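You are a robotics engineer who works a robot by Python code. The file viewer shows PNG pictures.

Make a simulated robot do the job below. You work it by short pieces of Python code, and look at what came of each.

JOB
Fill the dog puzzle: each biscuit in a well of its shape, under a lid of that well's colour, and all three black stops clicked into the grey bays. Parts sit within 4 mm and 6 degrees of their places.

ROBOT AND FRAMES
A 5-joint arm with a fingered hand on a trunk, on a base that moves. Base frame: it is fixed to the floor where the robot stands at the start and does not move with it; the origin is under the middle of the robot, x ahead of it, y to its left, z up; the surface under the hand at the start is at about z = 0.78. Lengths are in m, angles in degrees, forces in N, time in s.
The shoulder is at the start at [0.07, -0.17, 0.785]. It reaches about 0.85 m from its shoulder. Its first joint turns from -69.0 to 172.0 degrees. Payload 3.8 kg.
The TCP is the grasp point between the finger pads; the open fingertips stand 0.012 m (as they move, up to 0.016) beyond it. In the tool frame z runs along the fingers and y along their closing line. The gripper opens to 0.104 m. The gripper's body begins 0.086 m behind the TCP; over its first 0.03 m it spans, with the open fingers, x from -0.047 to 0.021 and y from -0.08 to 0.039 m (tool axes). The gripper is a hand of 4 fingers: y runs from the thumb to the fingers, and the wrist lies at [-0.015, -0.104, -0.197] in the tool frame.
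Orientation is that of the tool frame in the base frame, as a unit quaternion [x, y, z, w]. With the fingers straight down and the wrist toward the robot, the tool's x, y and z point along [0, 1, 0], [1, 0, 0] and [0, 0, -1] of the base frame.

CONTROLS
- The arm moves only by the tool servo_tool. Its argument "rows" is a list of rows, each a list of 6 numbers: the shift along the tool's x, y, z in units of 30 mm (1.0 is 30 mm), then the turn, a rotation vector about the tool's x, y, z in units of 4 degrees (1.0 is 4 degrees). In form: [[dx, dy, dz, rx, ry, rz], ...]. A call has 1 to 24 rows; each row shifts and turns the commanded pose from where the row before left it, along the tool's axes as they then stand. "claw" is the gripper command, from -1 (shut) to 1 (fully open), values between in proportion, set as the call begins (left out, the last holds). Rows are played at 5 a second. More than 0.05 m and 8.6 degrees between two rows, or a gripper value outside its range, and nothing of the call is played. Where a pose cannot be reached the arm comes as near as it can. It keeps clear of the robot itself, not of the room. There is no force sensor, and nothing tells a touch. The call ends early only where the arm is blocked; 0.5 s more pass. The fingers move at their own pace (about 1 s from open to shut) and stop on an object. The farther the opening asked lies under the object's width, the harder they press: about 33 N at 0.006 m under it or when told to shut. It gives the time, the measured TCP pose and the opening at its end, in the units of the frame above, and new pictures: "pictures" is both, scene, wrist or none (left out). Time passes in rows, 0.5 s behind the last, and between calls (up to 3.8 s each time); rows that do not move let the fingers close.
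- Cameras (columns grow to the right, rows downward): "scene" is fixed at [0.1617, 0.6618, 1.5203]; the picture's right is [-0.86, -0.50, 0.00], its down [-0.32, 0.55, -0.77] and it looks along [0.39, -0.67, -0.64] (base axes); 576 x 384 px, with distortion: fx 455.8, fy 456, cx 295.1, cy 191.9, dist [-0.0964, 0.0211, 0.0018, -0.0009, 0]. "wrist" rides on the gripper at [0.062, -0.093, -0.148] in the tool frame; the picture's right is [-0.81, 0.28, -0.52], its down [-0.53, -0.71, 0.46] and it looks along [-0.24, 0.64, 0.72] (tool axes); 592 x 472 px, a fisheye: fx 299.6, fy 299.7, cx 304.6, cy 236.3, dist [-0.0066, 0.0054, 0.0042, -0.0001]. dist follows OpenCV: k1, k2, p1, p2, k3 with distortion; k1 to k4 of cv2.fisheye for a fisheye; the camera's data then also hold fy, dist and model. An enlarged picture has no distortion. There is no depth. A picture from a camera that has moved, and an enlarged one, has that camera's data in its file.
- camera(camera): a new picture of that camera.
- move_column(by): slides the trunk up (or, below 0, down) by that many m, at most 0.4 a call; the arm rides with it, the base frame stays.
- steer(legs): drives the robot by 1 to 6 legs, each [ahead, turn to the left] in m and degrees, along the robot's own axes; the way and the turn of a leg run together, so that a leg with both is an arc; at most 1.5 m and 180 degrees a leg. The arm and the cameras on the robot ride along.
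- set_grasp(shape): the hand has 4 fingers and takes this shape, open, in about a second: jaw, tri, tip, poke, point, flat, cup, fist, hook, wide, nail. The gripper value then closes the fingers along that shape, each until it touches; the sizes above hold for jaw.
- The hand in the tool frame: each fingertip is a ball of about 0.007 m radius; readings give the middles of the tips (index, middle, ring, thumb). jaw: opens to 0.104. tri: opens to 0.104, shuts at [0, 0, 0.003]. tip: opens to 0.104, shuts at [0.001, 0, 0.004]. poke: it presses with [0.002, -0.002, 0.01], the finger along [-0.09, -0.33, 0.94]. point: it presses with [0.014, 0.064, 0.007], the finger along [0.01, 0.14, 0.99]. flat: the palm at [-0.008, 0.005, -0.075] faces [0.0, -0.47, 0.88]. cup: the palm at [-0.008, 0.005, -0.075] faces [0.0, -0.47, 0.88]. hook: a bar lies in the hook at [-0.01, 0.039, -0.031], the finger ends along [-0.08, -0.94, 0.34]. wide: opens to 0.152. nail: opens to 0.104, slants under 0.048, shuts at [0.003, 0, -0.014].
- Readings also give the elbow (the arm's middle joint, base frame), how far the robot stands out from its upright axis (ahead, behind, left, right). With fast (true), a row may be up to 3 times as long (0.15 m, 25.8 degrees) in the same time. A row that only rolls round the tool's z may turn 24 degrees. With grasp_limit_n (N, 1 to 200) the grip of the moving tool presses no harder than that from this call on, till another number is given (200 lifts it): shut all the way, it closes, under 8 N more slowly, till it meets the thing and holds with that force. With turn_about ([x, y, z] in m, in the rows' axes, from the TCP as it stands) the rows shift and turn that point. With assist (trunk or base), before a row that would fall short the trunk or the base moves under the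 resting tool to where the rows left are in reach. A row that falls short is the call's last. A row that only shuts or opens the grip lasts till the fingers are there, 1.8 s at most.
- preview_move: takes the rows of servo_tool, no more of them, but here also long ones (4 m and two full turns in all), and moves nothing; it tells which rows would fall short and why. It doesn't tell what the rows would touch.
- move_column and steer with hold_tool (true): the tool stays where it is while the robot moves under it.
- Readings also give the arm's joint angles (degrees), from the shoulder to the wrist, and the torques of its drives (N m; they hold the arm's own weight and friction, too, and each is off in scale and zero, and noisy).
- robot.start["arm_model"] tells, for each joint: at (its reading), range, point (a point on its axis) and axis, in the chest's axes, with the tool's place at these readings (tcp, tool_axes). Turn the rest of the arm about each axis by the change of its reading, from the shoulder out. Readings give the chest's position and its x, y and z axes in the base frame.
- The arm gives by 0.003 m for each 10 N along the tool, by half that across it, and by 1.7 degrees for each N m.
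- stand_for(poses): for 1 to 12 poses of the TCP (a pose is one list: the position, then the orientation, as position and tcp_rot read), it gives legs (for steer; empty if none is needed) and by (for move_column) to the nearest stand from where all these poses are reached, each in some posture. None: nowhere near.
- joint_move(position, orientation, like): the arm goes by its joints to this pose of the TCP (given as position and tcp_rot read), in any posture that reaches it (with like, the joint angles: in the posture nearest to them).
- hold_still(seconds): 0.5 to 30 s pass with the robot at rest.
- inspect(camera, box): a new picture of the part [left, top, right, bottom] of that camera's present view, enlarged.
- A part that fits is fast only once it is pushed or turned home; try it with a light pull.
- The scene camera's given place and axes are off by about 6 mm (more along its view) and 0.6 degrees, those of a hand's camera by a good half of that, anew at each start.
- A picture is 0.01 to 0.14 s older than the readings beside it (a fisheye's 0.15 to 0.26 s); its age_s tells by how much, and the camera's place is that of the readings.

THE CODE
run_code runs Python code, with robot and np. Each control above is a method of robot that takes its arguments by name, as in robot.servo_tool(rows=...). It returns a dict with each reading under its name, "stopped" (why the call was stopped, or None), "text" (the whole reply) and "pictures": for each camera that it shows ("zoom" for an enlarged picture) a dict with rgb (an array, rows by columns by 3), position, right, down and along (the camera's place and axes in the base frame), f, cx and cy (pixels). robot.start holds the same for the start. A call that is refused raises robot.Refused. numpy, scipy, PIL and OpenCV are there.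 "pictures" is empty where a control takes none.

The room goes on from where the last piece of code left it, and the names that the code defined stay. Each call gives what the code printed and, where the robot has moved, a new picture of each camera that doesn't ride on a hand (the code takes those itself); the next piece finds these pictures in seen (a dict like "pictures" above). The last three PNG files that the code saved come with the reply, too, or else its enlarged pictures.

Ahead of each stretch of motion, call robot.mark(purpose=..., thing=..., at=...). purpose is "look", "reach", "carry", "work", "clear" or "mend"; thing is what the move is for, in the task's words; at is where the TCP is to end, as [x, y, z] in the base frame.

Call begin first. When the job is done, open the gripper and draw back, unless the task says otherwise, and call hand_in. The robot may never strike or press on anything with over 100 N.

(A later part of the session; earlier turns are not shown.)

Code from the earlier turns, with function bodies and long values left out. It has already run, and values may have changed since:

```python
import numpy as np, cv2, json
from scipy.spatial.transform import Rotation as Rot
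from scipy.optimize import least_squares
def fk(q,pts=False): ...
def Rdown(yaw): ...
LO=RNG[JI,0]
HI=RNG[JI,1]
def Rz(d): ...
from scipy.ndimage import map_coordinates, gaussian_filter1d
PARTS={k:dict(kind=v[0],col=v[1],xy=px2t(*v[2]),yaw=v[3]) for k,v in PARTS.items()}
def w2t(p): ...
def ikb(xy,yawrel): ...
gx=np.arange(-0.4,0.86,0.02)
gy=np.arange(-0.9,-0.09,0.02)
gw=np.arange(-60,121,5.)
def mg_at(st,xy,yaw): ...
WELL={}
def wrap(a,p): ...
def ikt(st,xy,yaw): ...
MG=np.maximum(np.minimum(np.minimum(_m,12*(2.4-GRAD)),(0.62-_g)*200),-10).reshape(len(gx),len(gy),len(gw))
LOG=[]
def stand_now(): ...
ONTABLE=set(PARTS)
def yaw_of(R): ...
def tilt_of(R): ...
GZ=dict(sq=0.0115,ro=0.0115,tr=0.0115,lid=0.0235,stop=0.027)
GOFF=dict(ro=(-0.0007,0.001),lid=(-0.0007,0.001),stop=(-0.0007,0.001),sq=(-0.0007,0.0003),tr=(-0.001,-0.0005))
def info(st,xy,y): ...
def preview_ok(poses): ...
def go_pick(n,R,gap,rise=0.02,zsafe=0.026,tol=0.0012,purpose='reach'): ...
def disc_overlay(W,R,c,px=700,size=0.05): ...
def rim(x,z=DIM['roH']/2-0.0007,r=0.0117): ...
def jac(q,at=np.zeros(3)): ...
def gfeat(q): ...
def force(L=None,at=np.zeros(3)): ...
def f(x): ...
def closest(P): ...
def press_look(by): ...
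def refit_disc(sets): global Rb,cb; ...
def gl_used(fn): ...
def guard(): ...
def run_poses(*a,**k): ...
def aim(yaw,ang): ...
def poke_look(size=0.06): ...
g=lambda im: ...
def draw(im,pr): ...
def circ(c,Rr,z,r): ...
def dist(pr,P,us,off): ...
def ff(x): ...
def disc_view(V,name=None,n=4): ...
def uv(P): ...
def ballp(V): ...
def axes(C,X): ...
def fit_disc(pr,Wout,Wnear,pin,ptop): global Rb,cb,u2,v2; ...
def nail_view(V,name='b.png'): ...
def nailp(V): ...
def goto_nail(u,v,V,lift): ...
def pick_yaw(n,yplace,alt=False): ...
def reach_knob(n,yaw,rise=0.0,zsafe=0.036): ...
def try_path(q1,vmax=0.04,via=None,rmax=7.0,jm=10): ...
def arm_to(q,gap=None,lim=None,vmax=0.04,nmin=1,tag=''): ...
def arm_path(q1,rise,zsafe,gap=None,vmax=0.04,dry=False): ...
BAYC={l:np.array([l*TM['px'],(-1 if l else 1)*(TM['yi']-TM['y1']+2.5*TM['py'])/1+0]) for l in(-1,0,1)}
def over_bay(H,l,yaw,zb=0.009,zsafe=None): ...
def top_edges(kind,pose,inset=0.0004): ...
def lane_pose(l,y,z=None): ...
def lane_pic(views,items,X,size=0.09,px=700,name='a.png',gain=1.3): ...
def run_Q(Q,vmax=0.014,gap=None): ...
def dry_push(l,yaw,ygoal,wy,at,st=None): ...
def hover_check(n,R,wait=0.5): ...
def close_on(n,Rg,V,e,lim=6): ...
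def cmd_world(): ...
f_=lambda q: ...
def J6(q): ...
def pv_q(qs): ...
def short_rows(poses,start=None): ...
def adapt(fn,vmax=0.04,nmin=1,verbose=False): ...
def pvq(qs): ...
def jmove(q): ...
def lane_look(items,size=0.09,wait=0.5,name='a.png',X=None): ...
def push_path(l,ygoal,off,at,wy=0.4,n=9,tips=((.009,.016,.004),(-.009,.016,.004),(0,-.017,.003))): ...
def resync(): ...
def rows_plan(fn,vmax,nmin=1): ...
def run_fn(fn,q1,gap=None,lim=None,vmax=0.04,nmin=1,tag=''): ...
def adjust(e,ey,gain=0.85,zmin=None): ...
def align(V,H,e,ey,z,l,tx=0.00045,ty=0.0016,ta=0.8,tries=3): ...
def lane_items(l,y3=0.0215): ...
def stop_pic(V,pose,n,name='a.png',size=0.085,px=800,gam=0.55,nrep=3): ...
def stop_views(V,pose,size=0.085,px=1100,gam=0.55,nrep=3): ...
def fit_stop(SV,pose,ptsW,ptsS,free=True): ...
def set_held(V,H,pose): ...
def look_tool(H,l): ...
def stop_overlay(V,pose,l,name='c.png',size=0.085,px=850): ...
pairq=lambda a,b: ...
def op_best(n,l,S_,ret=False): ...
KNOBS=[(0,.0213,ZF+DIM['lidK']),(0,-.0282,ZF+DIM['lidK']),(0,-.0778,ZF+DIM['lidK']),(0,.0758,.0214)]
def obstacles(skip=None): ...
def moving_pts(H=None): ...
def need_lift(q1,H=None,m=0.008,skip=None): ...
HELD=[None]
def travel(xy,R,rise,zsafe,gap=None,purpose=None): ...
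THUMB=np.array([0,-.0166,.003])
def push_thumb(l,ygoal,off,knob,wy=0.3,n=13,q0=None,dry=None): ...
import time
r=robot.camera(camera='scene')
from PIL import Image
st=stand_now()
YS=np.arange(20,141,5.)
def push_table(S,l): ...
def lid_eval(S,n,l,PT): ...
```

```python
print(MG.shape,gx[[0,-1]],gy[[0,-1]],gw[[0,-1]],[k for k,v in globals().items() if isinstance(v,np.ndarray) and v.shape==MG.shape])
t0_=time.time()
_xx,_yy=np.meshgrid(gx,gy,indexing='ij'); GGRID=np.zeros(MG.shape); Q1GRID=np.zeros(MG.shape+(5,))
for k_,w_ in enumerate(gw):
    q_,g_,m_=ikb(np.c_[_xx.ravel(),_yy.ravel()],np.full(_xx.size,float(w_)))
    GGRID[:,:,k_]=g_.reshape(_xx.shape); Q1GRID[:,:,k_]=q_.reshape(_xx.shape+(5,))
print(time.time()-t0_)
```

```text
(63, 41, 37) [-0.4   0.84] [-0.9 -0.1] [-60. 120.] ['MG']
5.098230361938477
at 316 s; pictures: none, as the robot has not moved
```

```python
def g_at(S_,xy,yaw):
    d=xy-S_[:,:2]; c,s=np.cos(np.radians(S_[:,2])),np.sin(np.radians(S_[:,2])); x=c*d[:,0]+s*d[:,1]; y=-s*d[:,0]+c*d[:,1]
    w=np.asarray(yaw,float)[None]-S_[:,2:3]; o=0*w
    return map_coordinates(GGRID,[(x[:,None]-gx[0])/.02+o,(y[:,None]-gy[0])/.02+o,(w-gw[0])/5],order=1,cval=9)
def push_margin(S_,l,ymax=25):
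    """(N,len(YS)): margin of a level slide that starts at that yaw"""
    ma,ga=mg_at(S_,BAYC[l],YS),g_at(S_,BAYC[l],YS); mb,gb=mg_at(S_,BAYC[l]+[0,.053],YS),g_at(S_,BAYC[l]+[0,.053],YS)
    out=np.full(ma.shape,-20.)
    for k in range(-ymax//5,ymax//5+1):
        i=np.arange(len(YS)); j=np.clip(i+k,0,len(YS)-1); j2=np.clip(j+1,0,len(YS)-1)
        lo=np.minimum(gb[:,j],gb[:,j2])-0.004; hi=np.maximum(gb[:,j],gb[:,j2])+0.004
        ok=(ga>=lo)&(ga<=hi)&(hi-lo<0.04)
        out=np.maximum(out,np.where(ok,np.minimum(ma,np.minimum(mb[:,j],mb[:,j2])),-20))
    return out
def lid_m(S_,n,PM,ret=False):
    p=PARTS[n]; d=wrap(90-p['yaw'],180); ds=(d,d-180*np.sign(d))
    M=np.concatenate([np.minimum(mg_at(S_,p['xy'],YS-dd),PM) for dd in ds],1)
    if ret: i=M[0].argmax(); return round(YS[i%len(YS)]-ds[i//len(YS)]),float(YS[i%len(YS)]),round(float(M[0,i]),1)
    return M.max(1)
SS=np.array([[x,y,h] for x in np.arange(-.66,-.475,.015) for y in np.arange(-.5,.2,.015) for h in np.arange(0,121,3.)]); print(len(SS))
PMm=push_margin(SS,-1); PMp=push_margin(SS,1)
Lm={n:lid_m(SS,n,PMm) for n in('R1','R2','G2','G3','B2','B3')}; Lp={n:lid_m(SS,n,PMp) for n in Lm}
Km={n:op_best(n,-1,SS) for n in('K2','K3')}; Kp={n:op_best(n,1,SS) for n in('K2','K3')}
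import itertools
for r_,g_,b_ in itertools.product(('R1','R2'),('G2','G3'),('B2','B3')):
    for k_ in('K2',):
        m=np.min([Lm[r_],Lm[g_],Lm[b_],Km[k_]],0); i=m.argmax(); m3=np.min([Lm[r_],Lm[g_],Lm[b_]],0); i3=m3.argmax()
        print('lane -1',r_,g_,b_,k_,np.round(SS[i],3),'%.1f'%m[i],'| lids only',np.round(SS[i3],3),'%.1f'%m3[i3])
for r_,g_,b_ in itertools.product(('R1','R2'),('G2','G3'),('B2','B3')):
    for k_ in('K3',):
        m=np.min([Lp[r_],Lp[g_],Lp[b_],Kp[k_]],0); i=m.argmax(); m3=np.min([Lp[r_],Lp[g_],Lp[b_]],0); i3=m3.argmax()
        print('lane +1',r_,g_,b_,k_,np.round(SS[i],3),'%.1f'%m[i],'| lids only',np.round(SS[i3],3),'%.1f'%m3[i3])
```

```text
25051
lane -1 R1 G2 B2 K2 [-0.54   0.085 51.   ] 1.6 | lids only [-0.495 -0.245 87.   ] 4.6
lane -1 R1 G2 B3 K2 [-0.57   0.145 48.   ] 1.5 | lids only [-0.57   0.145 48.   ] 1.5
lane -1 R1 G3 B2 K2 [-0.57  -0.425 81.   ] 7.1 | lids only [-0.57  -0.425 81.   ] 7.1
lane -1 R1 G3 B3 K2 [-0.57  -0.425 81.   ] 7.1 | lids only [-0.57  -0.425 81.   ] 7.1
lane -1 R2 G2 B2 K2 [-0.48 -0.32 69.  ] 4.5 | lids only [-0.495 -0.29  75.   ] 6.1
lane -1 R2 G2 B3 K2 [-0.495 -0.29  66.   ] 3.7 | lids only [-0.495 -0.29  66.   ] 3.7
lane -1 R2 G3 B2 K2 [-0.495 -0.47  81.   ] 4.0 | lids only [-0.495 -0.47  81.   ] 4.0
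lane -1 R2 G3 B3 K2 [-0.495 -0.47  81.   ] 4.0 | lids only [-0.495 -0.47  81.   ] 4.0
lane +1 R1 G2 B2 K3 [-0.51   0.115 57.   ] 5.9 | lids only [-0.48  -0.125 72.   ] 6.5
lane +1 R1 G2 B3 K3 [-0.525  0.19  45.   ] 4.1 | lids only [-0.525  0.19  45.   ] 4.1
lane +1 R1 G3 B2 K3 [-0.495  0.13  24.   ] 10.3 | lids only [-0.495  0.13  24.   ] 10.3
lane +1 R1 G3 B3 K3 [-0.495  0.13  24.   ] 10.3 | lids only [-0.495  0.13  24.   ] 10.3
lane +1 R2 G2 B2 K3 [-0.48  -0.185 51.   ] 4.2 | lids only [-0.48  -0.185 51.   ] 4.2
lane +1 R2 G2 B3 K3 [-0.48  -0.185 51.   ] 4.2 | lids only [-0.48  -0.185 51.   ] 4.2
lane +1 R2 G3 B2 K3 [-0.48  -0.365 66.   ] 6.9 | lids only [-0.48  -0.365 66.   ] 6.9
lane +1 R2 G3 B3 K3 [-0.48  -0.365 66.   ] 6.9 | lids only [-0.48  -0.365 66.   ] 6.9
at 316 s; pictures: none, as the robot has not moved
```

```python
for k_ in ((1,2),(1,3)): print(k_,WELL[k_]['c'],WELL[k_].get('xy'),{a:b for a,b in WELL[k_].items() if a not in('c','xy')})
def t2_m(S_):
    mm=np.array([-6,0,6.]); return np.max([np.minimum(mg_at(S_,PARTS['T2']['xy'],y+mm),mg_at(S_,WELL[(1,3)]['xy'],y2+mm)).max(1) for y in(0.5,120.5) for y2 in(0,120)],0)
def c3_m(S_):
    return np.minimum(mg_at(S_,PARTS['C3']['xy'],np.arange(0,130,5.)).max(1),mg_at(S_,WELL[(1,2)]['xy'],[88])[:,0])
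T2m,C3m=t2_m(SS),c3_m(SS)
oth={'R1':'R2','R2':'R1','G2':'G3','G3':'G2','B2':'B3','B3':'B2'}
res=[]
for r_,g_,b_ in itertools.product(('R1','R2'),('G2','G3'),('B2','B3')):
    ops=np.array([Lm[r_],Lm[g_],Lm[b_],Km['K2'],T2m,C3m,Lp[oth[b_]],Lp[oth[r_]],Lp[oth[g_]],Kp['K3']])
    m=ops.min(0); print(r_,g_,b_,'one stand %.1f'%m.max(),np.round(SS[m.argmax()],3))
    for k in range(1,10):
        a,b=ops[:k].min(0),ops[k:].min(0); res.append((round(min(a.max(),b.max()),1),r_,g_,b_,k,np.round(SS[a.argmax()],3).tolist(),round(a.max(),1),np.round(SS[b.argmax()],3).tolist(),round(b.max(),1)))
for r in sorted(res,reverse=True)[:16]: print(r)
```

```text
(1, 2) [0.0621 0.0281] [0.0621 0.0281] {'col': 'r', 'sh': 'ro'}
(1, 3) [ 0.0591 -0.0224] [ 0.0621 -0.0224] {'col': 'g', 'sh': 'tr'}
R1 G2 B2 one stand -2.3 [-0.495  0.085 42.   ]
R1 G2 B3 one stand -2.3 [-0.495  0.085 42.   ]
R1 G3 B2 one stand -2.7 [-0.51   0.085 45.   ]
R1 G3 B3 one stand -2.7 [-0.51   0.085 45.   ]
R2 G2 B2 one stand 0.5 [-0.54  -0.185 54.   ]
R2 G2 B3 one stand -0.0 [-0.525 -0.17  51.   ]
R2 G3 B2 one stand -4.8 [-0.495 -0.335 66.   ]
R2 G3 B3 one stand -4.8 [-0.495 -0.335 66.   ]
(np.float64(6.1), 'R2', 'G2', 'B2', 3, [-0.495, -0.29, 75.0], np.float64(6.1), [-0.555, -0.065, 48.0], np.float64(7.5))
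(np.float64(6.0), 'R2', 'G2', 'B3', 2, [-0.48, -0.29, 81.0], np.float64(9.8), [-0.615, -0.005, 54.0], np.float64(6.0))
(np.float64(5.6), 'R2', 'G2', 'B2', 2, [-0.48, -0.29, 81.0], np.float64(9.8), [-0.6, 0.01, 54.0], np.float64(5.6))
(np.float64(4.5), 'R2', 'G2', 'B2', 4, [-0.48, -0.32, 69.0], np.float64(4.5), [-0.495, 0.13, 27.0], np.float64(8.5))
(np.float64(4.0), 'R2', 'G3', 'B3', 4, [-0.495, -0.47, 81.0], np.float64(4.0), [-0.54, 0.145, 51.0], np.float64(4.9))
(np.float64(4.0), 'R2', 'G3', 'B2', 4, [-0.495, -0.47, 81.0], np.float64(4.0), [-0.525, 0.19, 45.0], np.float64(4.1))
(np.float64(4.0), 'R2', 'G2', 'B3', 1, [-0.495, -0.29, 81.0], np.float64(11.9), [-0.495, 0.175, 33.0], np.float64(4.0))
(np.float64(4.0), 'R2', 'G2', 'B2', 1, [-0.495, -0.29, 81.0], np.float64(11.9), [-0.495, 0.175, 33.0], np.float64(4.0))
(np.float64(3.7), 'R2', 'G2', 'B3', 4, [-0.495, -0.29, 66.0], np.float64(3.7), [-0.51, 0.07, 33.0], np.float64(8.5))
(np.float64(3.7), 'R2', 'G2', 'B3', 3, [-0.495, -0.29, 66.0], np.float64(3.7), [-0.555, -0.065, 48.0], np.float64(7.5))
(np.float64(3.7), 'R1', 'G3', 'B3', 5, [-0.54, 0.19, 18.0], np.float64(5.2), [-0.495, -0.14, 48.0], np.float64(3.7))
(np.float64(3.4), 'R1', 'G3', 'B3', 7, [-0.615, -0.05, 57.0], np.float64(3.4), [-0.48, -0.185, 51.0], np.float64(4.2))
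(np.float64(3.4), 'R1', 'G3', 'B3', 6, [-0.615, -0.05, 57.0], np.float64(3.4), [-0.48, -0.185, 51.0], np.float64(4.2))
(np.float64(2.8), 'R1', 'G3', 'B3', 4, [-0.57, -0.425, 81.0], np.float64(7.1), [-0.48, -0.05, 39.0], np.float64(2.8))
(np.float64(2.8), 'R1', 'G3', 'B3', 3, [-0.57, -0.425, 81.0], np.float64(7.1), [-0.48, -0.05, 39.0], np.float64(2.8))
(np.float64(2.8), 'R1', 'G3', 'B2', 7, [-0.63, -0.005, 60.0], np.float64(2.8), [-0.48, -0.185, 51.0], np.float64(4.2))
at 316 s; pictures: none, as the robot has not moved
```

```python
def c3_m(S_):
    return np.minimum(mg_at(S_,PARTS['C3']['xy'],np.arange(0,46,5.)).max(1),mg_at(S_,WELL[(1,2)]['xy'],[80,88,96]).max(1))
def ops_m(S_,ops):
    PM={l:push_margin(S_,l) for l in(-1,1)}; out=[]
    for n,l in ops:
        k=PARTS[n]['kind']
        out.append(lid_m(S_,n,PM[l]) if k=='lid' else op_best(n,l,S_) if k=='stop' else t2_m(S_) if k=='tr' else c3_m(S_))
    return np.array(out)
def robust(S_,ops):
    m=ops_m(S_,ops).min(0)
    for d in([.008,0,0],[-.008,0,0],[0,.008,0],[0,-.008,0],[0,0,1.2],[0,0,-1.2]): m=np.minimum(m,ops_m(S_+d,ops).min(0))
    return m
res=[]
for r_,g_,b_ in itertools.product(('R1','R2'),('G2','G3'),('B2','B3')):
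    seq=[(r_,-1),(g_,-1),(b_,-1),('K2',-1),('T2',1),('C3',1),(oth[b_],1),(oth[r_],1),(oth[g_],1),('K3',1)]
    ops=ops_m(SS,seq)
    for k in range(1,10):
        a,b=ops[:k].min(0),ops[k:].min(0)
        if min(a.max(),b.max())<2.5: continue
        ia=np.argsort(-a)[:150]; ib=np.argsort(-b)[:150]; ra=robust(SS[ia],seq[:k]); rb=robust(SS[ib],seq[k:])
        res.append((round(float(min(ra.max(),rb.max())),1),r_,g_,b_,k,np.round(SS[ia[ra.argmax()]],3).tolist(),round(float(ra.max()),1),np.round(SS[ib[rb.argmax()]],3).tolist(),round(float(rb.max()),1)))
for r in sorted(res,reverse=True)[:16]: print(r)
```

```text
(5.6, 'R2', 'G2', 'B3', 2, [-0.51, -0.245, 75.0], 8.7, [-0.6, 0.055, 48.0], 5.6)
(4.9, 'R2', 'G2', 'B2', 2, [-0.51, -0.245, 75.0], 8.7, [-0.6, 0.01, 54.0], 4.9)
(3.0, 'R1', 'G3', 'B3', 7, [-0.615, -0.05, 57.0], 3.1, [-0.48, -0.185, 51.0], 3.0)
(3.0, 'R1', 'G3', 'B3', 6, [-0.615, -0.05, 57.0], 3.1, [-0.48, -0.185, 51.0], 3.0)
(3.0, 'R1', 'G3', 'B3', 5, [-0.555, 0.19, 18.0], 4.3, [-0.48, -0.185, 51.0], 3.0)
(2.8, 'R2', 'G2', 'B2', 1, [-0.51, -0.245, 75.0], 9.0, [-0.51, 0.175, 39.0], 2.8)
(2.6, 'R2', 'G2', 'B2', 3, [-0.48, -0.32, 69.0], 2.6, [-0.54, 0.025, 39.0], 6.3)
(2.4, 'R1', 'G3', 'B2', 7, [-0.615, -0.005, 57.0], 2.4, [-0.48, -0.185, 51.0], 3.0)
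(2.4, 'R1', 'G3', 'B2', 6, [-0.615, -0.005, 57.0], 2.4, [-0.48, -0.185, 51.0], 3.0)
(2.4, 'R1', 'G3', 'B2', 5, [-0.615, -0.005, 57.0], 2.4, [-0.48, -0.185, 51.0], 3.0)
(2.0, 'R2', 'G2', 'B3', 1, [-0.51, -0.245, 75.0], 9.0, [-0.54, 0.19, 42.0], 2.0)
(2.0, 'R2', 'G2', 'B2', 4, [-0.495, -0.245, 63.0], 2.0, [-0.51, 0.07, 33.0], 7.8)
(1.1, 'R2', 'G3', 'B3', 4, [-0.495, -0.425, 75.0], 1.1, [-0.54, 0.145, 51.0], 4.4)
(1.1, 'R2', 'G3', 'B3', 3, [-0.495, -0.425, 75.0], 1.1, [-0.48, 0.145, 39.0], 1.9)
(1.1, 'R2', 'G3', 'B2', 4, [-0.495, -0.425, 75.0], 1.1, [-0.51, 0.19, 42.0], 3.6)
(1.1, 'R2', 'G3', 'B2', 3, [-0.495, -0.425, 75.0], 1.1, [-0.48, 0.145, 39.0], 1.9)
at 316 s; pictures: none, as the robot has not moved
```

```python
def detail(S,ops):
    S=np.array(S,float); print('STAND',S)
    for n,l in ops:
        p=PARTS[n]; k=p['kind']
        if k=='lid':
            PM=push_margin(S[None],l); d=wrap(90-p['yaw'],180); ds=(d,d-180*np.sign(d))
            M=np.concatenate([np.minimum(mg_at(S[None],p['xy'],YS-dd),PM) for dd in ds],1)[0]
            good=[(round(YS[i%len(YS)]-ds[i//len(YS)]),int(YS[i%len(YS)]),round(M[i])) for i in np.where(M>max(1.5,M.max()-4))[0]]
            a,b,m=lid_m(S[None],n,PM,True); print(n,l,good); print('    pick',info(S,p['xy'],a)); print('    bay ',info(S,BAYC[l],b)); dry_push(l,b,-0.0225,0.4,THUMB,S)
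        elif k=='stop':
            a,b,m=op_best(n,l,S[None],True); print(n,l,m); print('    pick',info(S,p['xy'],a)); print('    bay ',info(S,BAYC[l],b))
        elif k=='tr':
            for y in(.5,120.5): print('T2  pick',info(S,p['xy'],y))
            for y in(0,120): print('    well',info(S,WELL[(1,3)]['xy'],y))
        else:
            for y in(10,25,45): print('C3  pick',info(S,p['xy'],y))
            for y in(60,75,88): print('    well',info(S,WELL[(1,2)]['xy'],y))
detail([-0.51,-0.245,75],[('R2',-1),('G2',-1)])
detail([-0.6,0.055,48],[('B3',-1),('K2',-1),('T2',1),('C3',1),('B2',1),('R1',1),('G3',1),('K3',1)])
```

```text
STAND [-0.51  -0.245 75.   ]
R2 -1 [(68, 20, 11), (73, 25, 11)]
    pick   68.0 q=[-52, 70, 47, 38, 75] g=0.487 grad=1.1 m=14
    bay    20.0 q=[-38, 50, 129, -79, 91] g=0.458 grad=1.2 m=15
  yaw 20 wy 0.40 -> 20.7 tilt [-0.   0.5] q [-24.  39. 124. -84.  76.]
G2 -1 [(50, 20, 7), (55, 25, 9)]
    pick   55.0 q=[-57, 100, 76, 2, 116] g=0.405 grad=0.8 m=9
    bay    25.0 q=[-89, 131, 127, -73, -180] g=0.469 grad=4.8 m=-99
  yaw 25 wy 0.40 -> -96.4 tilt [ 23.5 -28.5] q [ -12.   22.  117. -114. -171.]
STAND [-0.6    0.055 48.   ]
B3 -1 [(17, 80, 6), (22, 85, 5), (27, 90, 4), (32, 95, 3)]
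    pick   17.0 q=[-46, 59, 72, -3, 82] g=0.570 grad=1.1 m=20
    bay    80.0 q=[-60, 83, 86, 23, 56] g=0.491 grad=0.6 m=6
  yaw 80 wy 0.40 -> 64.8 tilt [ 4.  -5.9] q [-50.  73.  98.   1.  58.]
K2 -1 6.1
    pick   -9.0 q=[-58, 74, 67, -9, 122] g=0.505 grad=1.0 m=8
    bay    80.0 q=[-60, 83, 86, 23, 56] g=0.491 grad=0.6 m=6
T2  pick    0.5 q=[-56, 76, 57, 6, 116] g=0.474 grad=1.1 m=10
T2  pick  120.5 q=[-71, 97, 15, 110, 31] g=0.242 grad=0.2 m=-99
    well    0.0 q=[-81, 122, 92, -34, 167] g=0.478 grad=0.6 m=-15
    well  120.0 q=[-60, 113, 57, 71, 50] g=0.317 grad=1.7 m=6
C3  pick   10.0 q=[-59, 88, 77, -9, 120] g=0.459 grad=0.7 m=7
C3  pick   25.0 q=[-54, 85, 71, 5, 103] g=0.456 grad=0.9 m=12
C3  pick   45.0 q=[-53, 86, 63, 25, 88] g=0.434 grad=1.0 m=13
    well   60.0 q=[-52, 102, 87, 11, 92] g=0.393 grad=0.9 m=14
    well   75.0 q=[-52, 104, 81, 25, 82] g=0.376 grad=1.0 m=14
    well   88.0 q=[-53, 107, 76, 38, 75] g=0.355 grad=1.2 m=13
B2 1 [(43, 60, 11), (48, 65, 10), (53, 70, 8)]
    pick   43.0 q=[-53, 86, 48, 39, 90] g=0.397 grad=1.5 m=13
    bay    60.0 q=[-54, 90, 74, 23, 81] g=0.432 grad=0.9 m=12
  yaw 60 wy 0.40 -> 48.3 tilt [ 4.3 -8. ] q [-44.  83.  89.  -1.  81.]
R1 1 [(17, 100, 5), (22, 105, 6), (27, 110, 5), (32, 115, 4), (37, 120, 3)]
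    pick   22.0 q=[-59, 101, 58, 16, 122] g=0.367 grad=1.2 m=7
    bay   105.0 q=[-60, 104, 57, 65, 55] g=0.351 grad=1.5 m=6
  yaw 105 wy 0.40 -> 102.1 tilt [-0.8 -1.5] q [-56. 108.  68.  52.  62.]
G3 1 [(2, 75, 5), (7, 80, 7), (12, 85, 8), (17, 90, 9), (22, 95, 8), (27, 100, 7), (32, 105, 6), (37, 110, 5)]
    pick   17.0 q=[-45, 57, 54, 14, 81] g=0.573 grad=1.0 m=21
    bay    90.0 q=[-57, 99, 63, 52, 64] g=0.381 grad=1.2 m=9
  yaw 90 wy 0.40 -> 85.0 tilt [-1.  -1.9] q [-54. 103.  75.  35.  71.]
K3 1 10.3
    pick   53.0 q=[-55, 59, 66, 27, 55] g=0.568 grad=0.6 m=11
    bay    55.0 q=[-53, 89, 76, 18, 84] g=0.438 grad=0.9 m=13
at 316 s; pictures: none, as the robot has not moved
```

```python
detail([-0.615,-0.05,57],[('R1',-1),('G3',-1),('B3',-1),('K2',-1),('T2',1),('C3',1),('B2',1),('K3',1)])
detail([-0.48,-0.185,51],[('T2',1),('C3',1),('B2',1),('R2',1),('G2',1),('K3',1)])
```

```text
STAND [-0.615 -0.05  57.   ]
R1 -1 [(22, 105, 3), (27, 110, 2)]
    pick   22.0 q=[-62, 100, 61, 9, 130] g=0.388 grad=1.0 m=4
    bay   105.0 q=[-63, 91, 85, 32, 50] g=0.467 grad=0.6 m=3
  yaw 105 wy 0.40 -> 82.6 tilt [ 5.7 -6.9] q [-50.  79.  98.   5.  57.]
G3 -1 [(27, 100, 3), (32, 105, 3), (37, 110, 2)]
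    pick   32.0 q=[-44, 54, 55, 16, 73] g=0.592 grad=0.9 m=22
    bay   105.0 q=[-63, 91, 85, 32, 50] g=0.467 grad=0.6 m=3
  yaw 105 wy 0.40 -> 82.6 tilt [ 5.7 -6.9] q [-50.  79.  98.   5.  57.]
B3 -1 [(37, 100, 5), (42, 105, 3), (47, 110, 2)]
    pick   37.0 q=[-47, 59, 73, 3, 75] g=0.568 grad=0.9 m=19
    bay   100.0 q=[-61, 89, 86, 29, 52] g=0.472 grad=0.6 m=5
  yaw 100 wy 0.40 -> 78.5 tilt [ 6.3 -6.9] q [-49.  76.  98.   3.  57.]
K2 -1 6.6
    pick    1.0 q=[-52, 66, 67, -11, 111] g=0.539 grad=1.2 m=14
    bay    90.0 q=[-59, 85, 88, 21, 57] g=0.482 grad=0.6 m=7
T2  pick    0.5 q=[-57, 73, 64, -6, 121] g=0.503 grad=1.0 m=9
T2  pick  120.5 q=[-69, 94, 10, 112, 37] g=0.228 grad=0.3 m=-99
    well    0.0 q=[-120, 146, 58, -26, -149] g=0.631 grad=3.8 m=-99
    well  120.0 q=[-57, 110, 58, 67, 57] g=0.315 grad=1.8 m=9
C3  pick   10.0 q=[-64, 91, 81, -17, 132] g=0.465 grad=0.6 m=2
C3  pick   25.0 q=[-55, 84, 76, -4, 110] g=0.467 grad=0.8 m=11
C3  pick   45.0 q=[-53, 83, 67, 15, 92] g=0.456 grad=0.9 m=13
    well   60.0 q=[-53, 104, 86, 5, 101] g=0.389 grad=0.9 m=13
    well   75.0 q=[-52, 104, 81, 21, 90] g=0.372 grad=1.0 m=14
    well   88.0 q=[-52, 107, 75, 34, 82] g=0.351 grad=1.2 m=14
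B2 1 [(53, 70, 12), (58, 75, 12), (63, 80, 10), (68, 85, 9)]
    pick   58.0 q=[-53, 84, 48, 43, 83] g=0.406 grad=1.4 m=13
    bay    75.0 q=[-54, 92, 71, 30, 78] g=0.421 grad=1.0 m=12
  yaw 75 wy 0.40 -> 59.1 tilt [ 5.4 -8.5] q [-44.  85.  87.   1.  81.]
K3 1 8.7
    pick   68.0 q=[-57, 60, 73, 25, 51] g=0.566 grad=0.5 m=9
    bay    70.0 q=[-54, 91, 73, 25, 80] g=0.428 grad=0.9 m=12
STAND [-0.48  -0.185 51.   ]
T2  pick    0.5 q=[-58, 78, 110, -48, 120] g=0.486 grad=1.4 m=8
T2  pick  120.5 q=[-69, 99, 75, 50, 36] g=0.448 grad=0.7 m=-3
    well    0.0 q=[-106, 160, 88, -49, -150] g=0.597 grad=0.0 m=-99
    well  120.0 q=[-41, 130, 98, 38, 76] g=0.245 grad=2.5 m=17
C3  pick   10.0 q=[-89, 138, 105, -51, 179] g=0.504 grad=4.6 m=-23
C3  pick   25.0 q=[-62, 111, 117, -43, 133] g=0.418 grad=0.3 m=4
C3  pick   45.0 q=[-54, 98, 112, -26, 103] g=0.421 grad=0.7 m=12
    well   60.0 q=[-47, 141, 117, -19, 134] g=0.286 grad=0.9 m=6
    well   75.0 q=[-40, 136, 114, -3, 119] g=0.252 grad=1.5 m=11
    well   88.0 q=[-36, 135, 109, 12, 109] g=0.220 grad=2.3 m=12
B2 1 [(28, 45, 4), (33, 50, 4), (38, 55, 4), (43, 60, 4), (48, 65, 4)]
    pick   28.0 q=[-56, 91, 107, -31, 110] g=0.449 grad=0.7 m=10
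    bay    45.0 q=[-55, 120, 122, -36, 125] g=0.371 grad=0.5 m=11
  yaw 45 wy 0.40 -> 41.8 tilt [-1. -0.] q [-62. 144. 118. -38. 151.]
R2 1 [(93, 45, 4), (98, 50, 4), (103, 55, 4), (108, 60, 4), (113, 65, 4)]
    pick   93.0 q=[-56, 100, 63, 51, 65] g=0.371 grad=1.3 m=10
    bay    45.0 q=[-55, 120, 122, -36, 125] g=0.371 grad=0.5 m=11
  yaw 45 wy 0.40 -> 41.8 tilt [-1. -0.] q [-62. 144. 118. -38. 151.]
G2 1 [(75, 45, 4), (80, 50, 3)]
    pick   75.0 q=[-44, 128, 86, 23, 110] g=0.237 grad=1.8 m=19
    bay    45.0 q=[-55, 120, 122, -36, 125] g=0.371 grad=0.5 m=11
  yaw 45 wy 0.40 -> 41.8 tilt [-1. -0.] q [-62. 144. 118. -38. 151.]
K3 1 11.4
    pick   53.0 q=[-54, 44, 117, -25, 43] g=0.536 grad=1.3 m=12
    bay    55.0 q=[-52, 115, 120, -27, 111] g=0.368 grad=0.7 m=14
at 316 s; pictures: none, as the robot has not moved
```

```python
detail([-0.57,-0.425,81],[('R1',-1),('G3',-1),('B3',-1),('K2',-1)])
print([ (L['t'],L['robot x, y, heading']) for L in LOG if L['tag']=='steer'], w2t([0,0,0]))
```

```text
STAND [-0.57  -0.425 81.   ]
R1 -1 [(57, 140, 7)]
    pick   57.0 q=[-59, 104, 59, 17, 124] g=0.354 grad=1.3 m=7
    bay   140.0 q=[-54, 114, 82, 42, 65] g=0.346 grad=1.2 m=12
  yaw 140 wy 0.40 -> 117.5 tilt [ -6.5 -11.5] q [-57. 128.  88.  16.  91.]
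G3 -1 [(67, 140, 10)]
    pick   67.0 q=[-49, 59, 85, -5, 70] g=0.562 grad=0.9 m=17
    bay   140.0 q=[-54, 114, 82, 42, 65] g=0.346 grad=1.2 m=12
  yaw 140 wy 0.40 -> 117.5 tilt [ -6.5 -11.5] q [-57. 128.  88.  16.  91.]
B3 -1 [(57, 120, 10), (77, 140, 10)]
    pick   57.0 q=[-52, 78, 101, -25, 97] g=0.486 grad=0.9 m=14
    bay   120.0 q=[-52, 108, 89, 24, 77] g=0.373 grad=1.0 m=14
  yaw 120 wy 0.40 -> 92.4 tilt [-8.8 -6.8] q [-61. 129.  91.  -1. 115.]
K2 -1 11.1
    pick   41.0 q=[-47, 63, 83, -19, 94] g=0.549 grad=1.4 m=19
    bay   130.0 q=[-53, 111, 86, 33, 71] g=0.360 grad=1.1 m=13
[(19.9, [-0.0148, -0.3043, 86.5]), (93.6, [0.1023, 0.0751, 73.8]), (314.5, [0.1041, 0.0721, 37.2])] [-0.5849 -0.204  -0.8094]
at 316 s; pictures: none, as the robot has not moved
```

```python
seq1=[('R1',-1),('G3',-1),('B3',-1),('K2',-1),('T2',1),('C3',1),('B2',1)]
S2=np.array([[x,y,h] for x in np.arange(-.66,-.53,.01) for y in np.arange(-.2,.22,.01) for h in np.arange(15,75,1.5)]); m=ops_m(S2,seq1).min(0); ii=np.where(m>2)[0]; rb=robust(S2[ii],seq1)
for h in np.arange(15,75,3.):
    k=np.where(np.abs(S2[ii,2]-h)<1)[0]
    if len(k): j=k[rb[k].argmax()]; print(np.round(S2[ii[j]],3),'%.1f %.1f'%(m[ii[j]],rb[j]),np.round(ops_m(S2[ii[j]][None],seq1)[:,0],1))
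seq2=[('R2',1),('G2',1),('K3',1)]
S3=np.array([[x,y,h] for x in np.arange(-.58,-.475,.01) for y in np.arange(-.35,.2,.01) for h in np.arange(15,90,1.5)]); m=ops_m(S3,seq2).min(0); ii=np.where(m>1.5)[0]; rb=robust(S3[ii],seq2); print()
for h in np.arange(15,90,3.):
    k=np.where(np.abs(S3[ii,2]-h)<1)[0]
    if len(k): j=k[rb[k].argmax()]; print(np.round(S3[ii[j]],3),'%.1f %.1f'%(m[ii[j]],rb[j]),np.round(ops_m(S3[ii[j]][None],seq2)[:,0],1))
```

```text
[-0.54  0.21 24.  ] 2.9 2.7 [ 2.9  7.2  7.2  4.7  5.7  6.3 11.4]
[-0.56  0.18 27.  ] 3.3 2.8 [ 3.5  7.3  7.3  5.5  3.3  5.  11.2]
[-0.58  0.19 30.  ] 3.2 2.7 [3.2 8.8 8.8 5.3 3.4 6.7 9.5]
[-0.59  0.18 33.  ] 2.6 2.1 [3.  8.9 8.9 5.2 2.6 6.8 9.3]
[-0.56  0.12 36.  ] 2.4 2.0 [ 2.4  3.7  3.7  4.9  6.8 12.6 12. ]
[-0.57  0.09 39.  ] 2.4 2.0 [ 2.4  3.4  3.4  5.4  7.  11.7 12.3]
[-0.58  0.07 42.  ] 2.8 2.4 [ 2.8  3.9  3.9  5.8  6.3  9.9 11.9]
[-0.6   0.04 45.  ] 3.1 2.7 [ 3.1  4.2  4.2  6.1  4.5  9.2 11.2]
[-0.6   0.02 48.  ] 3.1 2.7 [ 3.1  4.2  4.2  6.2  4.9  3.6 12.2]
[-0.62  0.02 51.  ] 3.1 2.7 [ 3.1  6.3  6.3  6.3  4.1 13.  11.2]
[-0.61 -0.03 54.  ] 3.1 2.7 [ 3.1  4.2  4.2  7.2  7.2 11.  12.4]
[-0.62 -0.05 57.  ] 3.6 3.3 [ 3.6  4.4  4.7  6.7  5.8 13.2 12.3]
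[-0.62 -0.08 60.  ] 3.2 2.9 [ 3.2  3.2  4.3  7.3  6.5 13.3 12.2]
[-0.62 -0.1  63.  ] 2.3 2.0 [ 3.4  2.3  4.5  6.6  5.3 13.2 12.3]
[-0.62 -0.14 66.  ] 2.5 -10.0 [ 3.6  2.5  3.6  6.7  4.8 13.5 12.2]

[-0.48 -0.08 39.  ] 4.1 -1.5 [ 4.1  4.1 10.7]
[-0.48 -0.1  42.  ] 2.2 1.0 [ 2.2  2.2 11.1]
[-0.5  -0.11 45.  ] 1.7 0.7 [ 1.7  1.7 10.7]
[-0.5  -0.15 48.  ] 2.7 1.9 [ 2.7  2.7 12.4]
[-0.48 -0.19 51.  ] 3.5 2.0 [ 3.5  3.5 11.1]
[-0.49 -0.2  54.  ] 2.7 1.9 [ 2.7  2.7 11.3]
[-0.48 -0.24 57.  ] 3.8 2.7 [ 3.8  3.8 10.2]
[-0.5  -0.26 60.  ] 2.4 1.4 [ 2.4  2.4 11.1]
[-0.48 -0.29 63.  ] 2.6 -1.5 [ 4.   2.6 10.5]
[-0.48 -0.31 66.  ] 2.2 1.4 [ 2.2  2.2 10. ]
[-0.55 -0.17 75.  ] 3.4 -10.0 [3.9 4.2 3.4]
[-0.54 -0.24 84.  ] 3.4 -10.0 [3.4 3.4 3.4]
at 316 s; pictures: none, as the robot has not moved
```

```python
E_=np.array([-0.62,-0.05,57.])
for y in (30,40,45,50,55,60,70):
    print('bay',info(E_,BAYC[1],y),'| G2',info(E_,PARTS['G2']['xy'],y+29.6),'| R2',info(E_,PARTS['R2']['xy'],y+48))
# one stand for all, the slide judged more loosely
def push_margin2(S_,l,ymax=35,slack=0.018):
    ma,ga=mg_at(S_,BAYC[l],YS),g_at(S_,BAYC[l],YS); mb,gb=mg_at(S_,BAYC[l]+[0,.053],YS),g_at(S_,BAYC[l]+[0,.053],YS)
    out=np.full(ma.shape,-20.)
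    for k in range(-ymax//5,ymax//5+1):
        j=np.clip(np.arange(len(YS))+k,0,len(YS)-1); ok=np.abs(ga-gb[:,j])<slack
        out=np.maximum(out,np.where(ok,np.minimum(ma,mb[:,j]),-20))
    return out
S4=np.array([[x,y,h] for x in np.arange(-.66,-.475,.01) for y in np.arange(-.45,.22,.015) for h in np.arange(15,95,2.)])
PM={l:push_margin2(S4,l) for l in(-1,1)}; LM={(n,l):lid_m(S4,n,PM[l]) for n in oth for l in(-1,1)}
base=np.min([op_best('K2',-1,S4),t2_m(S4),c3_m(S4),op_best('K3',1,S4)],0)
for r_,g_,b_ in itertools.product(('R1','R2'),('G2','G3'),('B2','B3')):
    M=np.array([base]+[LM[(n,-1)] for n in(r_,g_,b_)]+[LM[(oth[n],1)] for n in(b_,r_,g_)]); m=M.min(0); i=m.argmax(); print(r_,g_,b_,np.round(S4[i],3),np.round(M[:,i],1))
```

```text
bay   30.0 q=[-57, 92, 87, -13, 114] g=0.451 grad=0.7 m=9 | G2   59.6 q=[-52, 112, 47, 45, 109] g=0.245 grad=2.7 m=14 | R2   78.0 q=[-54, 93, 20, 82, 76] g=0.258 grad=0.4 m=-99
bay   40.0 q=[-54, 89, 84, -4, 103] g=0.450 grad=0.8 m=12 | G2   69.6 q=[-49, 120, 20, 78, 110] g=0.073 grad=9.5 m=3 | R2   88.0 q=[-54, 97, 11, 96, 71] g=0.200 grad=0.3 m=-99
bay   45.0 q=[-53, 89, 82, 1, 98] g=0.448 grad=0.8 m=13 | G2   74.6 q=[-50, 114, 38, 63, 100] g=0.182 grad=0.8 m=-99 | R2   93.0 q=[-57, 96, 16, 92, 66] g=0.232 grad=0.2 m=-99
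bay   50.0 q=[-53, 89, 80, 6, 94] g=0.445 grad=0.8 m=13 | G2   79.6 q=[-48, 120, 21, 84, 102] g=0.067 grad=0.9 m=-99 | R2   98.0 q=[-57, 97, 10, 105, 63] g=0.196 grad=0.3 m=-99
bay   55.0 q=[-53, 89, 78, 11, 91] g=0.441 grad=0.9 m=13 | G2   84.6 q=[-49, 114, 37, 71, 92] g=0.176 grad=0.7 m=-99 | R2  103.0 q=[-59, 97, 11, 105, 59] g=0.203 grad=0.2 m=-99
bay   60.0 q=[-53, 90, 76, 16, 87] g=0.437 grad=0.9 m=13 | G2   89.6 q=[-46, 119, 22, 90, 94] g=0.067 grad=0.7 m=-99 | R2  108.0 q=[-63, 98, 10, 108, 53] g=0.202 grad=0.2 m=-99
bay   70.0 q=[-54, 91, 72, 26, 81] g=0.424 grad=0.9 m=12 | G2   99.6 q=[-49, 117, 31, 85, 83] g=0.132 grad=0.6 m=-99 | R2  118.0 q=[-62, 101, 11, 112, 48] g=0.190 grad=0.2 m=-99
R1 G2 B2 [-0.56 -0.03 45.  ] [ 7.3  2.6 10.6  4.4 12.6  2.1  9.7]
R1 G2 B3 [-0.56 -0.03 45.  ] [ 7.3  2.6 10.6  2.6 12.8  2.1  9.7]
R1 G3 B2 [-0.56 -0.03 45.  ] [ 7.3  2.6  2.6  4.4 12.6  2.1  4.2]
R1 G3 B3 [-0.56 -0.03 45.  ] [ 7.3  2.6  2.6  2.6 12.8  2.1  4.2]
R2 G2 B2 [-0.53  -0.135 53.   ] [ 5.9  5.9  6.   9.1 12.   9.4  7.8]
R2 G2 B3 [-0.5  -0.36 73.  ] [2.8 7.7 2.8 7.9 9.7 7.5 7.5]
R2 G3 B2 [-0.48 -0.36 69.  ] [ 2.9  3.9  2.5  3.9 12.2  6.1  2.5]
R2 G3 B3 [-0.48 -0.36 69.  ] [ 2.9  3.9  2.5  3.9 12.5  6.1  2.5]
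at 316 s; pictures: none, as the robot has not moved
```

```python
def dry2(S,l,yaw,wy=0.3,rise=0.0,ygoal=-0.0222,verbose=True):
    S=np.array(S,float); Rc=Rz(S[2]); q,g,m=ikt(S,BAYC[l],yaw); q=q[0]; pc=np.array([S[0],S[1],g[0]]); Rg=Rdown(yaw)
    t0=np.r_[BAYC[l],0]+Rg@THUMB; k0=np.r_[BAYC[l],t0[2]]; d0=(k0-t0)[:2]; r0=np.linalg.norm(d0); a0=np.arctan2(d0[1],d0[0]); Q=[q]; mx=0
    for s in np.linspace(0,1,9)[1:]:
        w=min(1,s*2.5); a=a0+(np.pi/2-a0)*w; k=k0.copy(); k[1]+=(ygoal-k0[1])*s; p=k-(r0+(.0158-r0)*w)*np.array([np.cos(a),np.sin(a),0])+[0,0,rise*s]
        def f(q):
            pp,Rq=fk(q); e=np.degrees(Rot.from_matrix(Rc@Rq@Rg.T).as_rotvec()); return np.r_[(pc+Rc@(pp+Rq@THUMB)-p)*1e5,e*[1,1,wy]]
        q=least_squares(f,np.clip(q,LO+1,HI-1),bounds=(LO+.5,HI-.5)).x; Q.append(q); mx=max(mx,np.degrees(np.arccos(-fk(q)[1][2,2])))
    R=Rc@fk(q)[1]; pe=pc+Rc@fk(q)[0]; kt=R.T@(k-pe)
    if verbose: print('  l %d yaw %.0f m %.0f -> %.1f'%(l,yaw,m[0],yaw_of(R)),'tilt',np.round(tilt_of(R),1),'max lean %.1f'%mx,'q',np.round(Q[0]).astype(int),np.round(q).astype(int),'knob',np.round(kt*1000,1))
    return mx,yaw_of(R)
for S in([-0.53,-0.135,53],[-0.56,-0.03,45]):
    print(S)
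    for n,l in [(n,l) for n in oth for l in(-1,)]:
        p=PARTS[n]; d=wrap(90-p['yaw'],180); print('  ',n,'place yaws by the pick:',[int(y) for y in YS if mg_at(np.array([S]),p['xy'],[y-d])[0,0]>2])
    for l in(-1,1):
        for y in (20,30,40,50,60,75,90,105,115):
            if ikt(np.array(S),BAYC[l],y)[2][0]>1: dry2(S,l,y,rise=0.003)
```

```text
[-0.53, -0.135, 53]
   R1 place yaws by the pick: [110, 115, 120, 125, 130, 135, 140]
   R2 place yaws by the pick: [20, 25, 30, 35, 40]
   G2 place yaws by the pick: [20, 25, 30, 35, 45, 50]
   G3 place yaws by the pick: [115, 120, 125, 130, 135, 140]
   B2 place yaws by the pick: [30, 35, 40, 45, 50, 55, 60, 65, 70, 75, 80, 85, 90, 95, 100, 105, 110, 115, 120, 125, 130, 135]
   B3 place yaws by the pick: [60, 95, 100, 105, 110, 115, 120, 125, 130, 135, 140]
  l -1 yaw 30 m 6 -> 32.3 tilt [ 0.5 -0.2] max lean 0.6 q [-59 106 138 -63 125] [-64 127 134 -60 145] knob [13.3 -8.2  6.1]
  l -1 yaw 40 m 9 -> 35.1 tilt [-1.7  1.5] max lean 2.3 q [-54  93 135 -53 104] [-65 130 132 -55 145] knob [13.  -7.4  5.5]
  l -1 yaw 50 m 13 -> 24.3 tilt [-1.4 -5.6] max lean 10.7 q [-53  88 130 -42  90] [-20  35 132 -81  49] knob [ 14.6 -10.4   5.6]
  l -1 yaw 60 m 13 -> 28.8 tilt [-1.1 -6.7] max lean 11.2 q [-53  87 126 -32  82] [-22  35 131 -75  46] knob [14.1 -9.3  5.7]
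  l -1 yaw 75 m 11 -> 34.2 tilt [-0.5 -8.5] max lean 13.7 q [-55  91 120 -17  73] [-24  36 129 -69  43] knob [13.4 -8.1  5.8]
  l -1 yaw 90 m 9 -> 39.1 tilt [  0.7 -10.5] max lean 15.8 q [-57  96 115  -4  65] [-26  38 129 -64  41] knob [12.7 -7.2  6.1]
  l -1 yaw 105 m 7 -> 65.2 tilt [15.5 -9.1] max lean 18.0 q [-59 102 111   8  58] [-40  60 122 -23  52] knob [ 6.9 -3.9 10.1]
  l -1 yaw 115 m 6 -> 71.6 tilt [16.7 -8.1] max lean 18.5 q [-60 106 108  15  53] [-42  65 121 -16  52] knob [ 5.3 -3.3 10.4]
  l 1 yaw 30 m 5 -> 31.7 tilt [-0.6  2.4] max lean 2.5 q [-61 112 112 -37 131] [-65 126 106 -31 145] knob [13.4 -8.2  5.8]
  l 1 yaw 40 m 10 -> 33.2 tilt [-1.3  0.4] max lean 1.4 q [-56 105 111 -29 115] [-65 126 108 -33 143] knob [13.3 -7.9  5.6]
  l 1 yaw 50 m 13 -> 36.1 tilt [-2.7  0.8] max lean 3.0 q [-53 101 107 -19 104] [-65 126 107 -30 140] knob [12.8 -7.2  5.2]
  l 1 yaw 60 m 14 -> 39.4 tilt [-4.2  1.1] max lean 4.6 q [-52 100 104 -10  95] [-65 127 106 -28 137] knob [12.3 -6.4  4.8]
  l 1 yaw 75 m 14 -> 47.0 tilt [-6.3  1.3] max lean 6.6 q [-52 101  98   5  84] [-63 126 105 -22 129] knob [10.9 -4.8  4.2]
  l 1 yaw 90 m 13 -> 59.6 tilt [-8.1  0.8] max lean 8.1 q [-53 105  93  19  75] [-60 124 103 -12 116] knob [ 8.1 -2.7  3.8]
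  l 1 yaw 105 m 12 -> 78.5 tilt [-7.8 -2.2] max lean 8.1 q [-54 109  88  32  66] [-56 120 101   1  96] knob [ 3.2 -0.9  3.8]
  l 1 yaw 115 m 10 -> 94.2 tilt [-5.2 -4.8] max lean 7.1 q [-56 112  84  41  60] [-53 118  98  12  81] knob [-1.  -0.6  4.6]
[-0.56, -0.03, 45]
   R1 place yaws by the pick: [100, 105, 110, 115, 120, 125, 130, 135, 140]
   R2 place yaws by the pick: []
   G2 place yaws by the pick: [20, 25]
   G3 place yaws by the pick: [85, 90, 95, 100, 105, 110, 115, 120, 125, 130, 135, 140]
   B2 place yaws by the pick: [25, 30, 35, 40, 45, 50, 55, 60, 65, 70, 75, 80, 85, 90, 95, 100, 105, 110, 115, 120]
   B3 place yaws by the pick: [75, 80, 85, 90, 95, 100, 105, 110, 115, 120, 125, 130, 135, 140]
  l -1 yaw 20 m 11 -> 37.7 tilt [ 7.1 -2.3] max lean 7.5 q [-55  88 129 -54 109] [-46  78 123 -35  86] knob [12.2 -7.3  7.9]
  l -1 yaw 30 m 14 -> 12.2 tilt [-1.  -6.1] max lean 7.6 q [-52  81 124 -43  93] [-27  44 126 -71  63] knob [ 15.6 -13.6   5.7]
  l -1 yaw 40 m 13 -> 19.2 tilt [ 0.  -7.2] max lean 8.7 q [-53  80 120 -33  84] [-30  45 124 -62  60] knob [ 15.1 -11.8   6. ]
  l -1 yaw 50 m 12 -> 26.4 tilt [ 1.7 -8.7] max lean 9.8 q [-54  81 116 -23  77] [-32  48 122 -53  58] knob [ 14.3 -10.1   6.4]
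  l -1 yaw 60 m 11 -> 36.7 tilt [ 5.3 -9.7] max lean 11.1 q [-55  84 113 -14  72] [-37  54 120 -39  58] knob [12.8 -7.9  7.4]
  l -1 yaw 75 m 9 -> 49.6 tilt [ 9.1 -9.4] max lean 13.1 q [-57  90 108   0  65] [-41  61 117 -24  58] knob [10.4 -5.6  8.4]
  l -1 yaw 90 m 7 -> 59.7 tilt [10.6 -8.6] max lean 13.6 q [-59  96 104  12  58] [-44  68 115 -15  57] knob [ 8.2 -4.   8.8]
  l -1 yaw 105 m 4 -> 69.3 tilt [10.5 -7.7] max lean 13.0 q [-62 103 100  22  51] [-47  75 114  -8  56] knob [ 5.9 -2.8  8.8]
  l -1 yaw 115 m 3 -> 141.6 tilt [  2. -18.] max lean 18.1 q [-63 107  97  29  45] [-65 121 110  10  24] knob [-11.9  -6.4   6.5]
  l 1 yaw 20 m 5 -> 4.7 tilt [13.  9.] max lean 15.8 q [-61 110 106 -32 131] [-65 120  98 -20 163] knob [ 14.7 -14.5  10.4]
  l 1 yaw 30 m 10 -> 22.9 tilt [-1.2  0.6] max lean 1.4 q [-56 104 104 -23 116] [-65 123 103 -29 142] knob [ 14.6 -10.4   5.7]
  l 1 yaw 40 m 12 -> 26.3 tilt [-2.5  1.2] max lean 2.9 q [-54 101 101 -14 105] [-65 123 102 -26 138] knob [14.2 -9.5  5.3]
  l 1 yaw 50 m 13 -> 30.3 tilt [-3.8  1.7] max lean 4.2 q [-53 100  98  -5  96] [-64 123 101 -23 134] knob [13.7 -8.5  4.9]
  l 1 yaw 60 m 14 -> 36.0 tilt [-5.   2.1] max lean 5.4 q [-52 100  94   5  88] [-63 122 100 -19 128] knob [12.9 -7.1  4.6]
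  l 1 yaw 90 m 12 -> 69.1 tilt [-4.9 -1.8] max lean 5.2 q [-54 107  83  33  70] [-54 114  96   5  92] knob [ 5.8 -1.7  4.6]
  l 1 yaw 105 m 10 -> 92.3 tilt [-2.3 -3.1] max lean 3.9 q [-56 111  77  47  61] [-52 115  90  26  74] knob [-0.5 -0.7  5.4]
  l 1 yaw 115 m 9 -> 106.4 tilt [-1.9 -3.2] max lean 3.7 q [-57 115  74  55  55] [-53 118  85  38  65] knob [-4.4 -1.3  5.5]
at 316 s; pictures: none, as the robot has not moved
```

```python
print(GZ,GOFF)
def all_m(S_):
    PMa=push_margin2(S_,-1,ymax=15,slack=0.008); PMb=push_margin2(S_,1,ymax=35,slack=0.018)
    return np.array([lid_m(S_,n,PMa) for n in('R2','G2','B2')]+[op_best('K2',-1,S_),t2_m(S_),c3_m(S_)]+[lid_m(S_,n,PMb) for n in('B3','R1','G3')]+[op_best('K3',1,S_)])
def arc(S,a,t):
    h=np.radians(S[2]+t/2); c=a*(np.sinc(t/360)); return np.array([S[0]+c*np.cos(h),S[1]+c*np.sin(h),S[2]+t])
AA=np.arange(-.10,.001,.01); TT=np.arange(0,16.1,1.)
Sg=np.array([arc(st,a,t) for a in AA for t in TT]); M=all_m(Sg).min(0).reshape(len(AA),len(TT))
print('      ',TT)
for a,row in zip(AA,M): print('%.2f'%a,np.round(row).astype(int))
for h in (47,49,51,53,55,57,59):
    XX=np.arange(-.57,-.479,.01); YY=np.arange(-.24,-.05,.01); Sg=np.array([[x,y,h] for x in XX for y in YY]); M=all_m(Sg).min(0).reshape(len(XX),len(YY))
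    print('heading',h,'Y from -0.24 by .01')
    for x,row in zip(XX,M):
        if row.max()>1: print('  %.2f'%x,' '.join('%2d'%v if v>0 else ' .' for v in np.round(row)))
```

```text
{'sq': 0.0115, 'ro': 0.0115, 'tr': 0.0117, 'lid': 0.0235, 'stop': 0.027} {'ro': (0.0002, 0.001), 'lid': (0.0002, 0.001), 'stop': (0.0002, 0.001), 'sq': (0.0002, 0.0003), 'tr': (-0.001, -0.0005)}
       [ 0.  1.  2.  3.  4.  5.  6.  7.  8.  9. 10. 11. 12. 13. 14. 15. 16.]
-0.10 [-10 -10 -10 -10 -10 -10  -9  -6  -4  -2  -1   1   0   1   1   1  -5]
-0.09 [-10 -10 -10 -10 -10  -9  -7  -3   0   0   0   0   2  -8  -4  -4  -4]
-0.08 [-10 -10 -10 -10  -9  -7  -2   1   1   1   0  -5  -4  -4  -3  -3  -3]
-0.07 [-10 -10 -10 -10  -6  -2   0   0  -2 -20  -4  -3  -3  -2  -2  -8  -7]
-0.06 [-10 -10  -9  -5  -1   0   0 -10  -3  -2  -2  -2  -2 -10  -8  -2  -2]
-0.05 [-10  -8  -5   0   0 -10  -4  -2  -1  -1  -1  -2  -7  -7  -7  -3  -7]
-0.04 [ -7  -6  -1 -20  -3  -2  -2  -1   0  -2  -3  -6  -3  -6  -4  -9 -10]
-0.03 [ -8 -20  -6  -1  -1  -1  -1   0  -8  -7  -6  -3  -3 -10  -9 -10 -20]
-0.02 [ -9  -6  -1   0   0   0 -20  -7  -6  -5  -7  -9 -10 -20  -9  -7  -7]
-0.01 [ -3  -2  -1  -1  -4  -5  -5  -5  -4  -9  -8  -8 -10  -9  -9  -8  -9]
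-0.00 [-10  -2 -20  -7  -5  -4  -5  -9 -10 -20  -7  -5 -10 -10 -10 -10 -10]
heading 47 Y from -0.24 by .01
heading 49 Y from -0.24 by .01
  -0.53  .  .  .  .  .  .  .  .  .  .  .  2  .  .  .  .  .  .  .
  -0.52  .  .  .  .  .  .  .  .  .  .  .  1  .  .  .  .  .  .  .
heading 51 Y from -0.24 by .01
  -0.54  .  .  .  .  .  .  .  .  .  .  1  .  .  .  .  .  .  .  .
  -0.52  .  .  .  .  .  .  .  .  .  .  .  1  .  .  .  .  .  .  .
  -0.51  .  .  .  .  .  .  .  .  1  2  .  .  .  .  .  .  .  .  .
heading 53 Y from -0.24 by .01
  -0.54  .  .  .  .  .  .  .  .  .  .  2  .  .  .  .  .  .  .  .
  -0.53  .  .  .  .  .  .  .  .  .  .  1  .  .  .  .  .  .  .  .
  -0.52  .  .  .  .  .  .  .  1  3  .  .  .  .  .  .  .  .  .  .
heading 55 Y from -0.24 by .01
  -0.55  .  .  .  .  .  .  1  .  .  1  .  .  .  .  .  .  .  .  .
  -0.54  .  .  .  .  .  .  2  .  .  1  .  .  .  .  .  .  .  .  .
  -0.53  .  .  .  .  .  .  2  .  .  .  .  .  .  .  .  .  .  .  .
  -0.52  .  .  .  .  .  .  1  3  .  .  .  .  .  .  .  .  .  .  .
heading 57 Y from -0.24 by .01
  -0.54  .  .  1  .  .  .  .  .  .  .  .  .  .  .  .  .  .  .  .
  -0.53  .  .  1  .  .  .  2  .  .  .  .  .  .  .  .  .  .  .  .
  -0.52  .  .  .  .  2  .  .  .  .  .  .  .  .  .  .  .  .  .  .
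heading 59 Y from -0.24 by .01
  -0.55  .  2  .  .  .  2  .  .  .  .  .  .  .  .  .  .  .  .  .
  -0.54  1  1  1  .  .  2  .  .  .  .  .  .  .  .  .  .  .  .  .
  -0.53  .  1  2  .  .  1  .  .  .  .  .  .  .  .  .  .  .  .  .
at 316 s; pictures: none, as the robot has not moved
```

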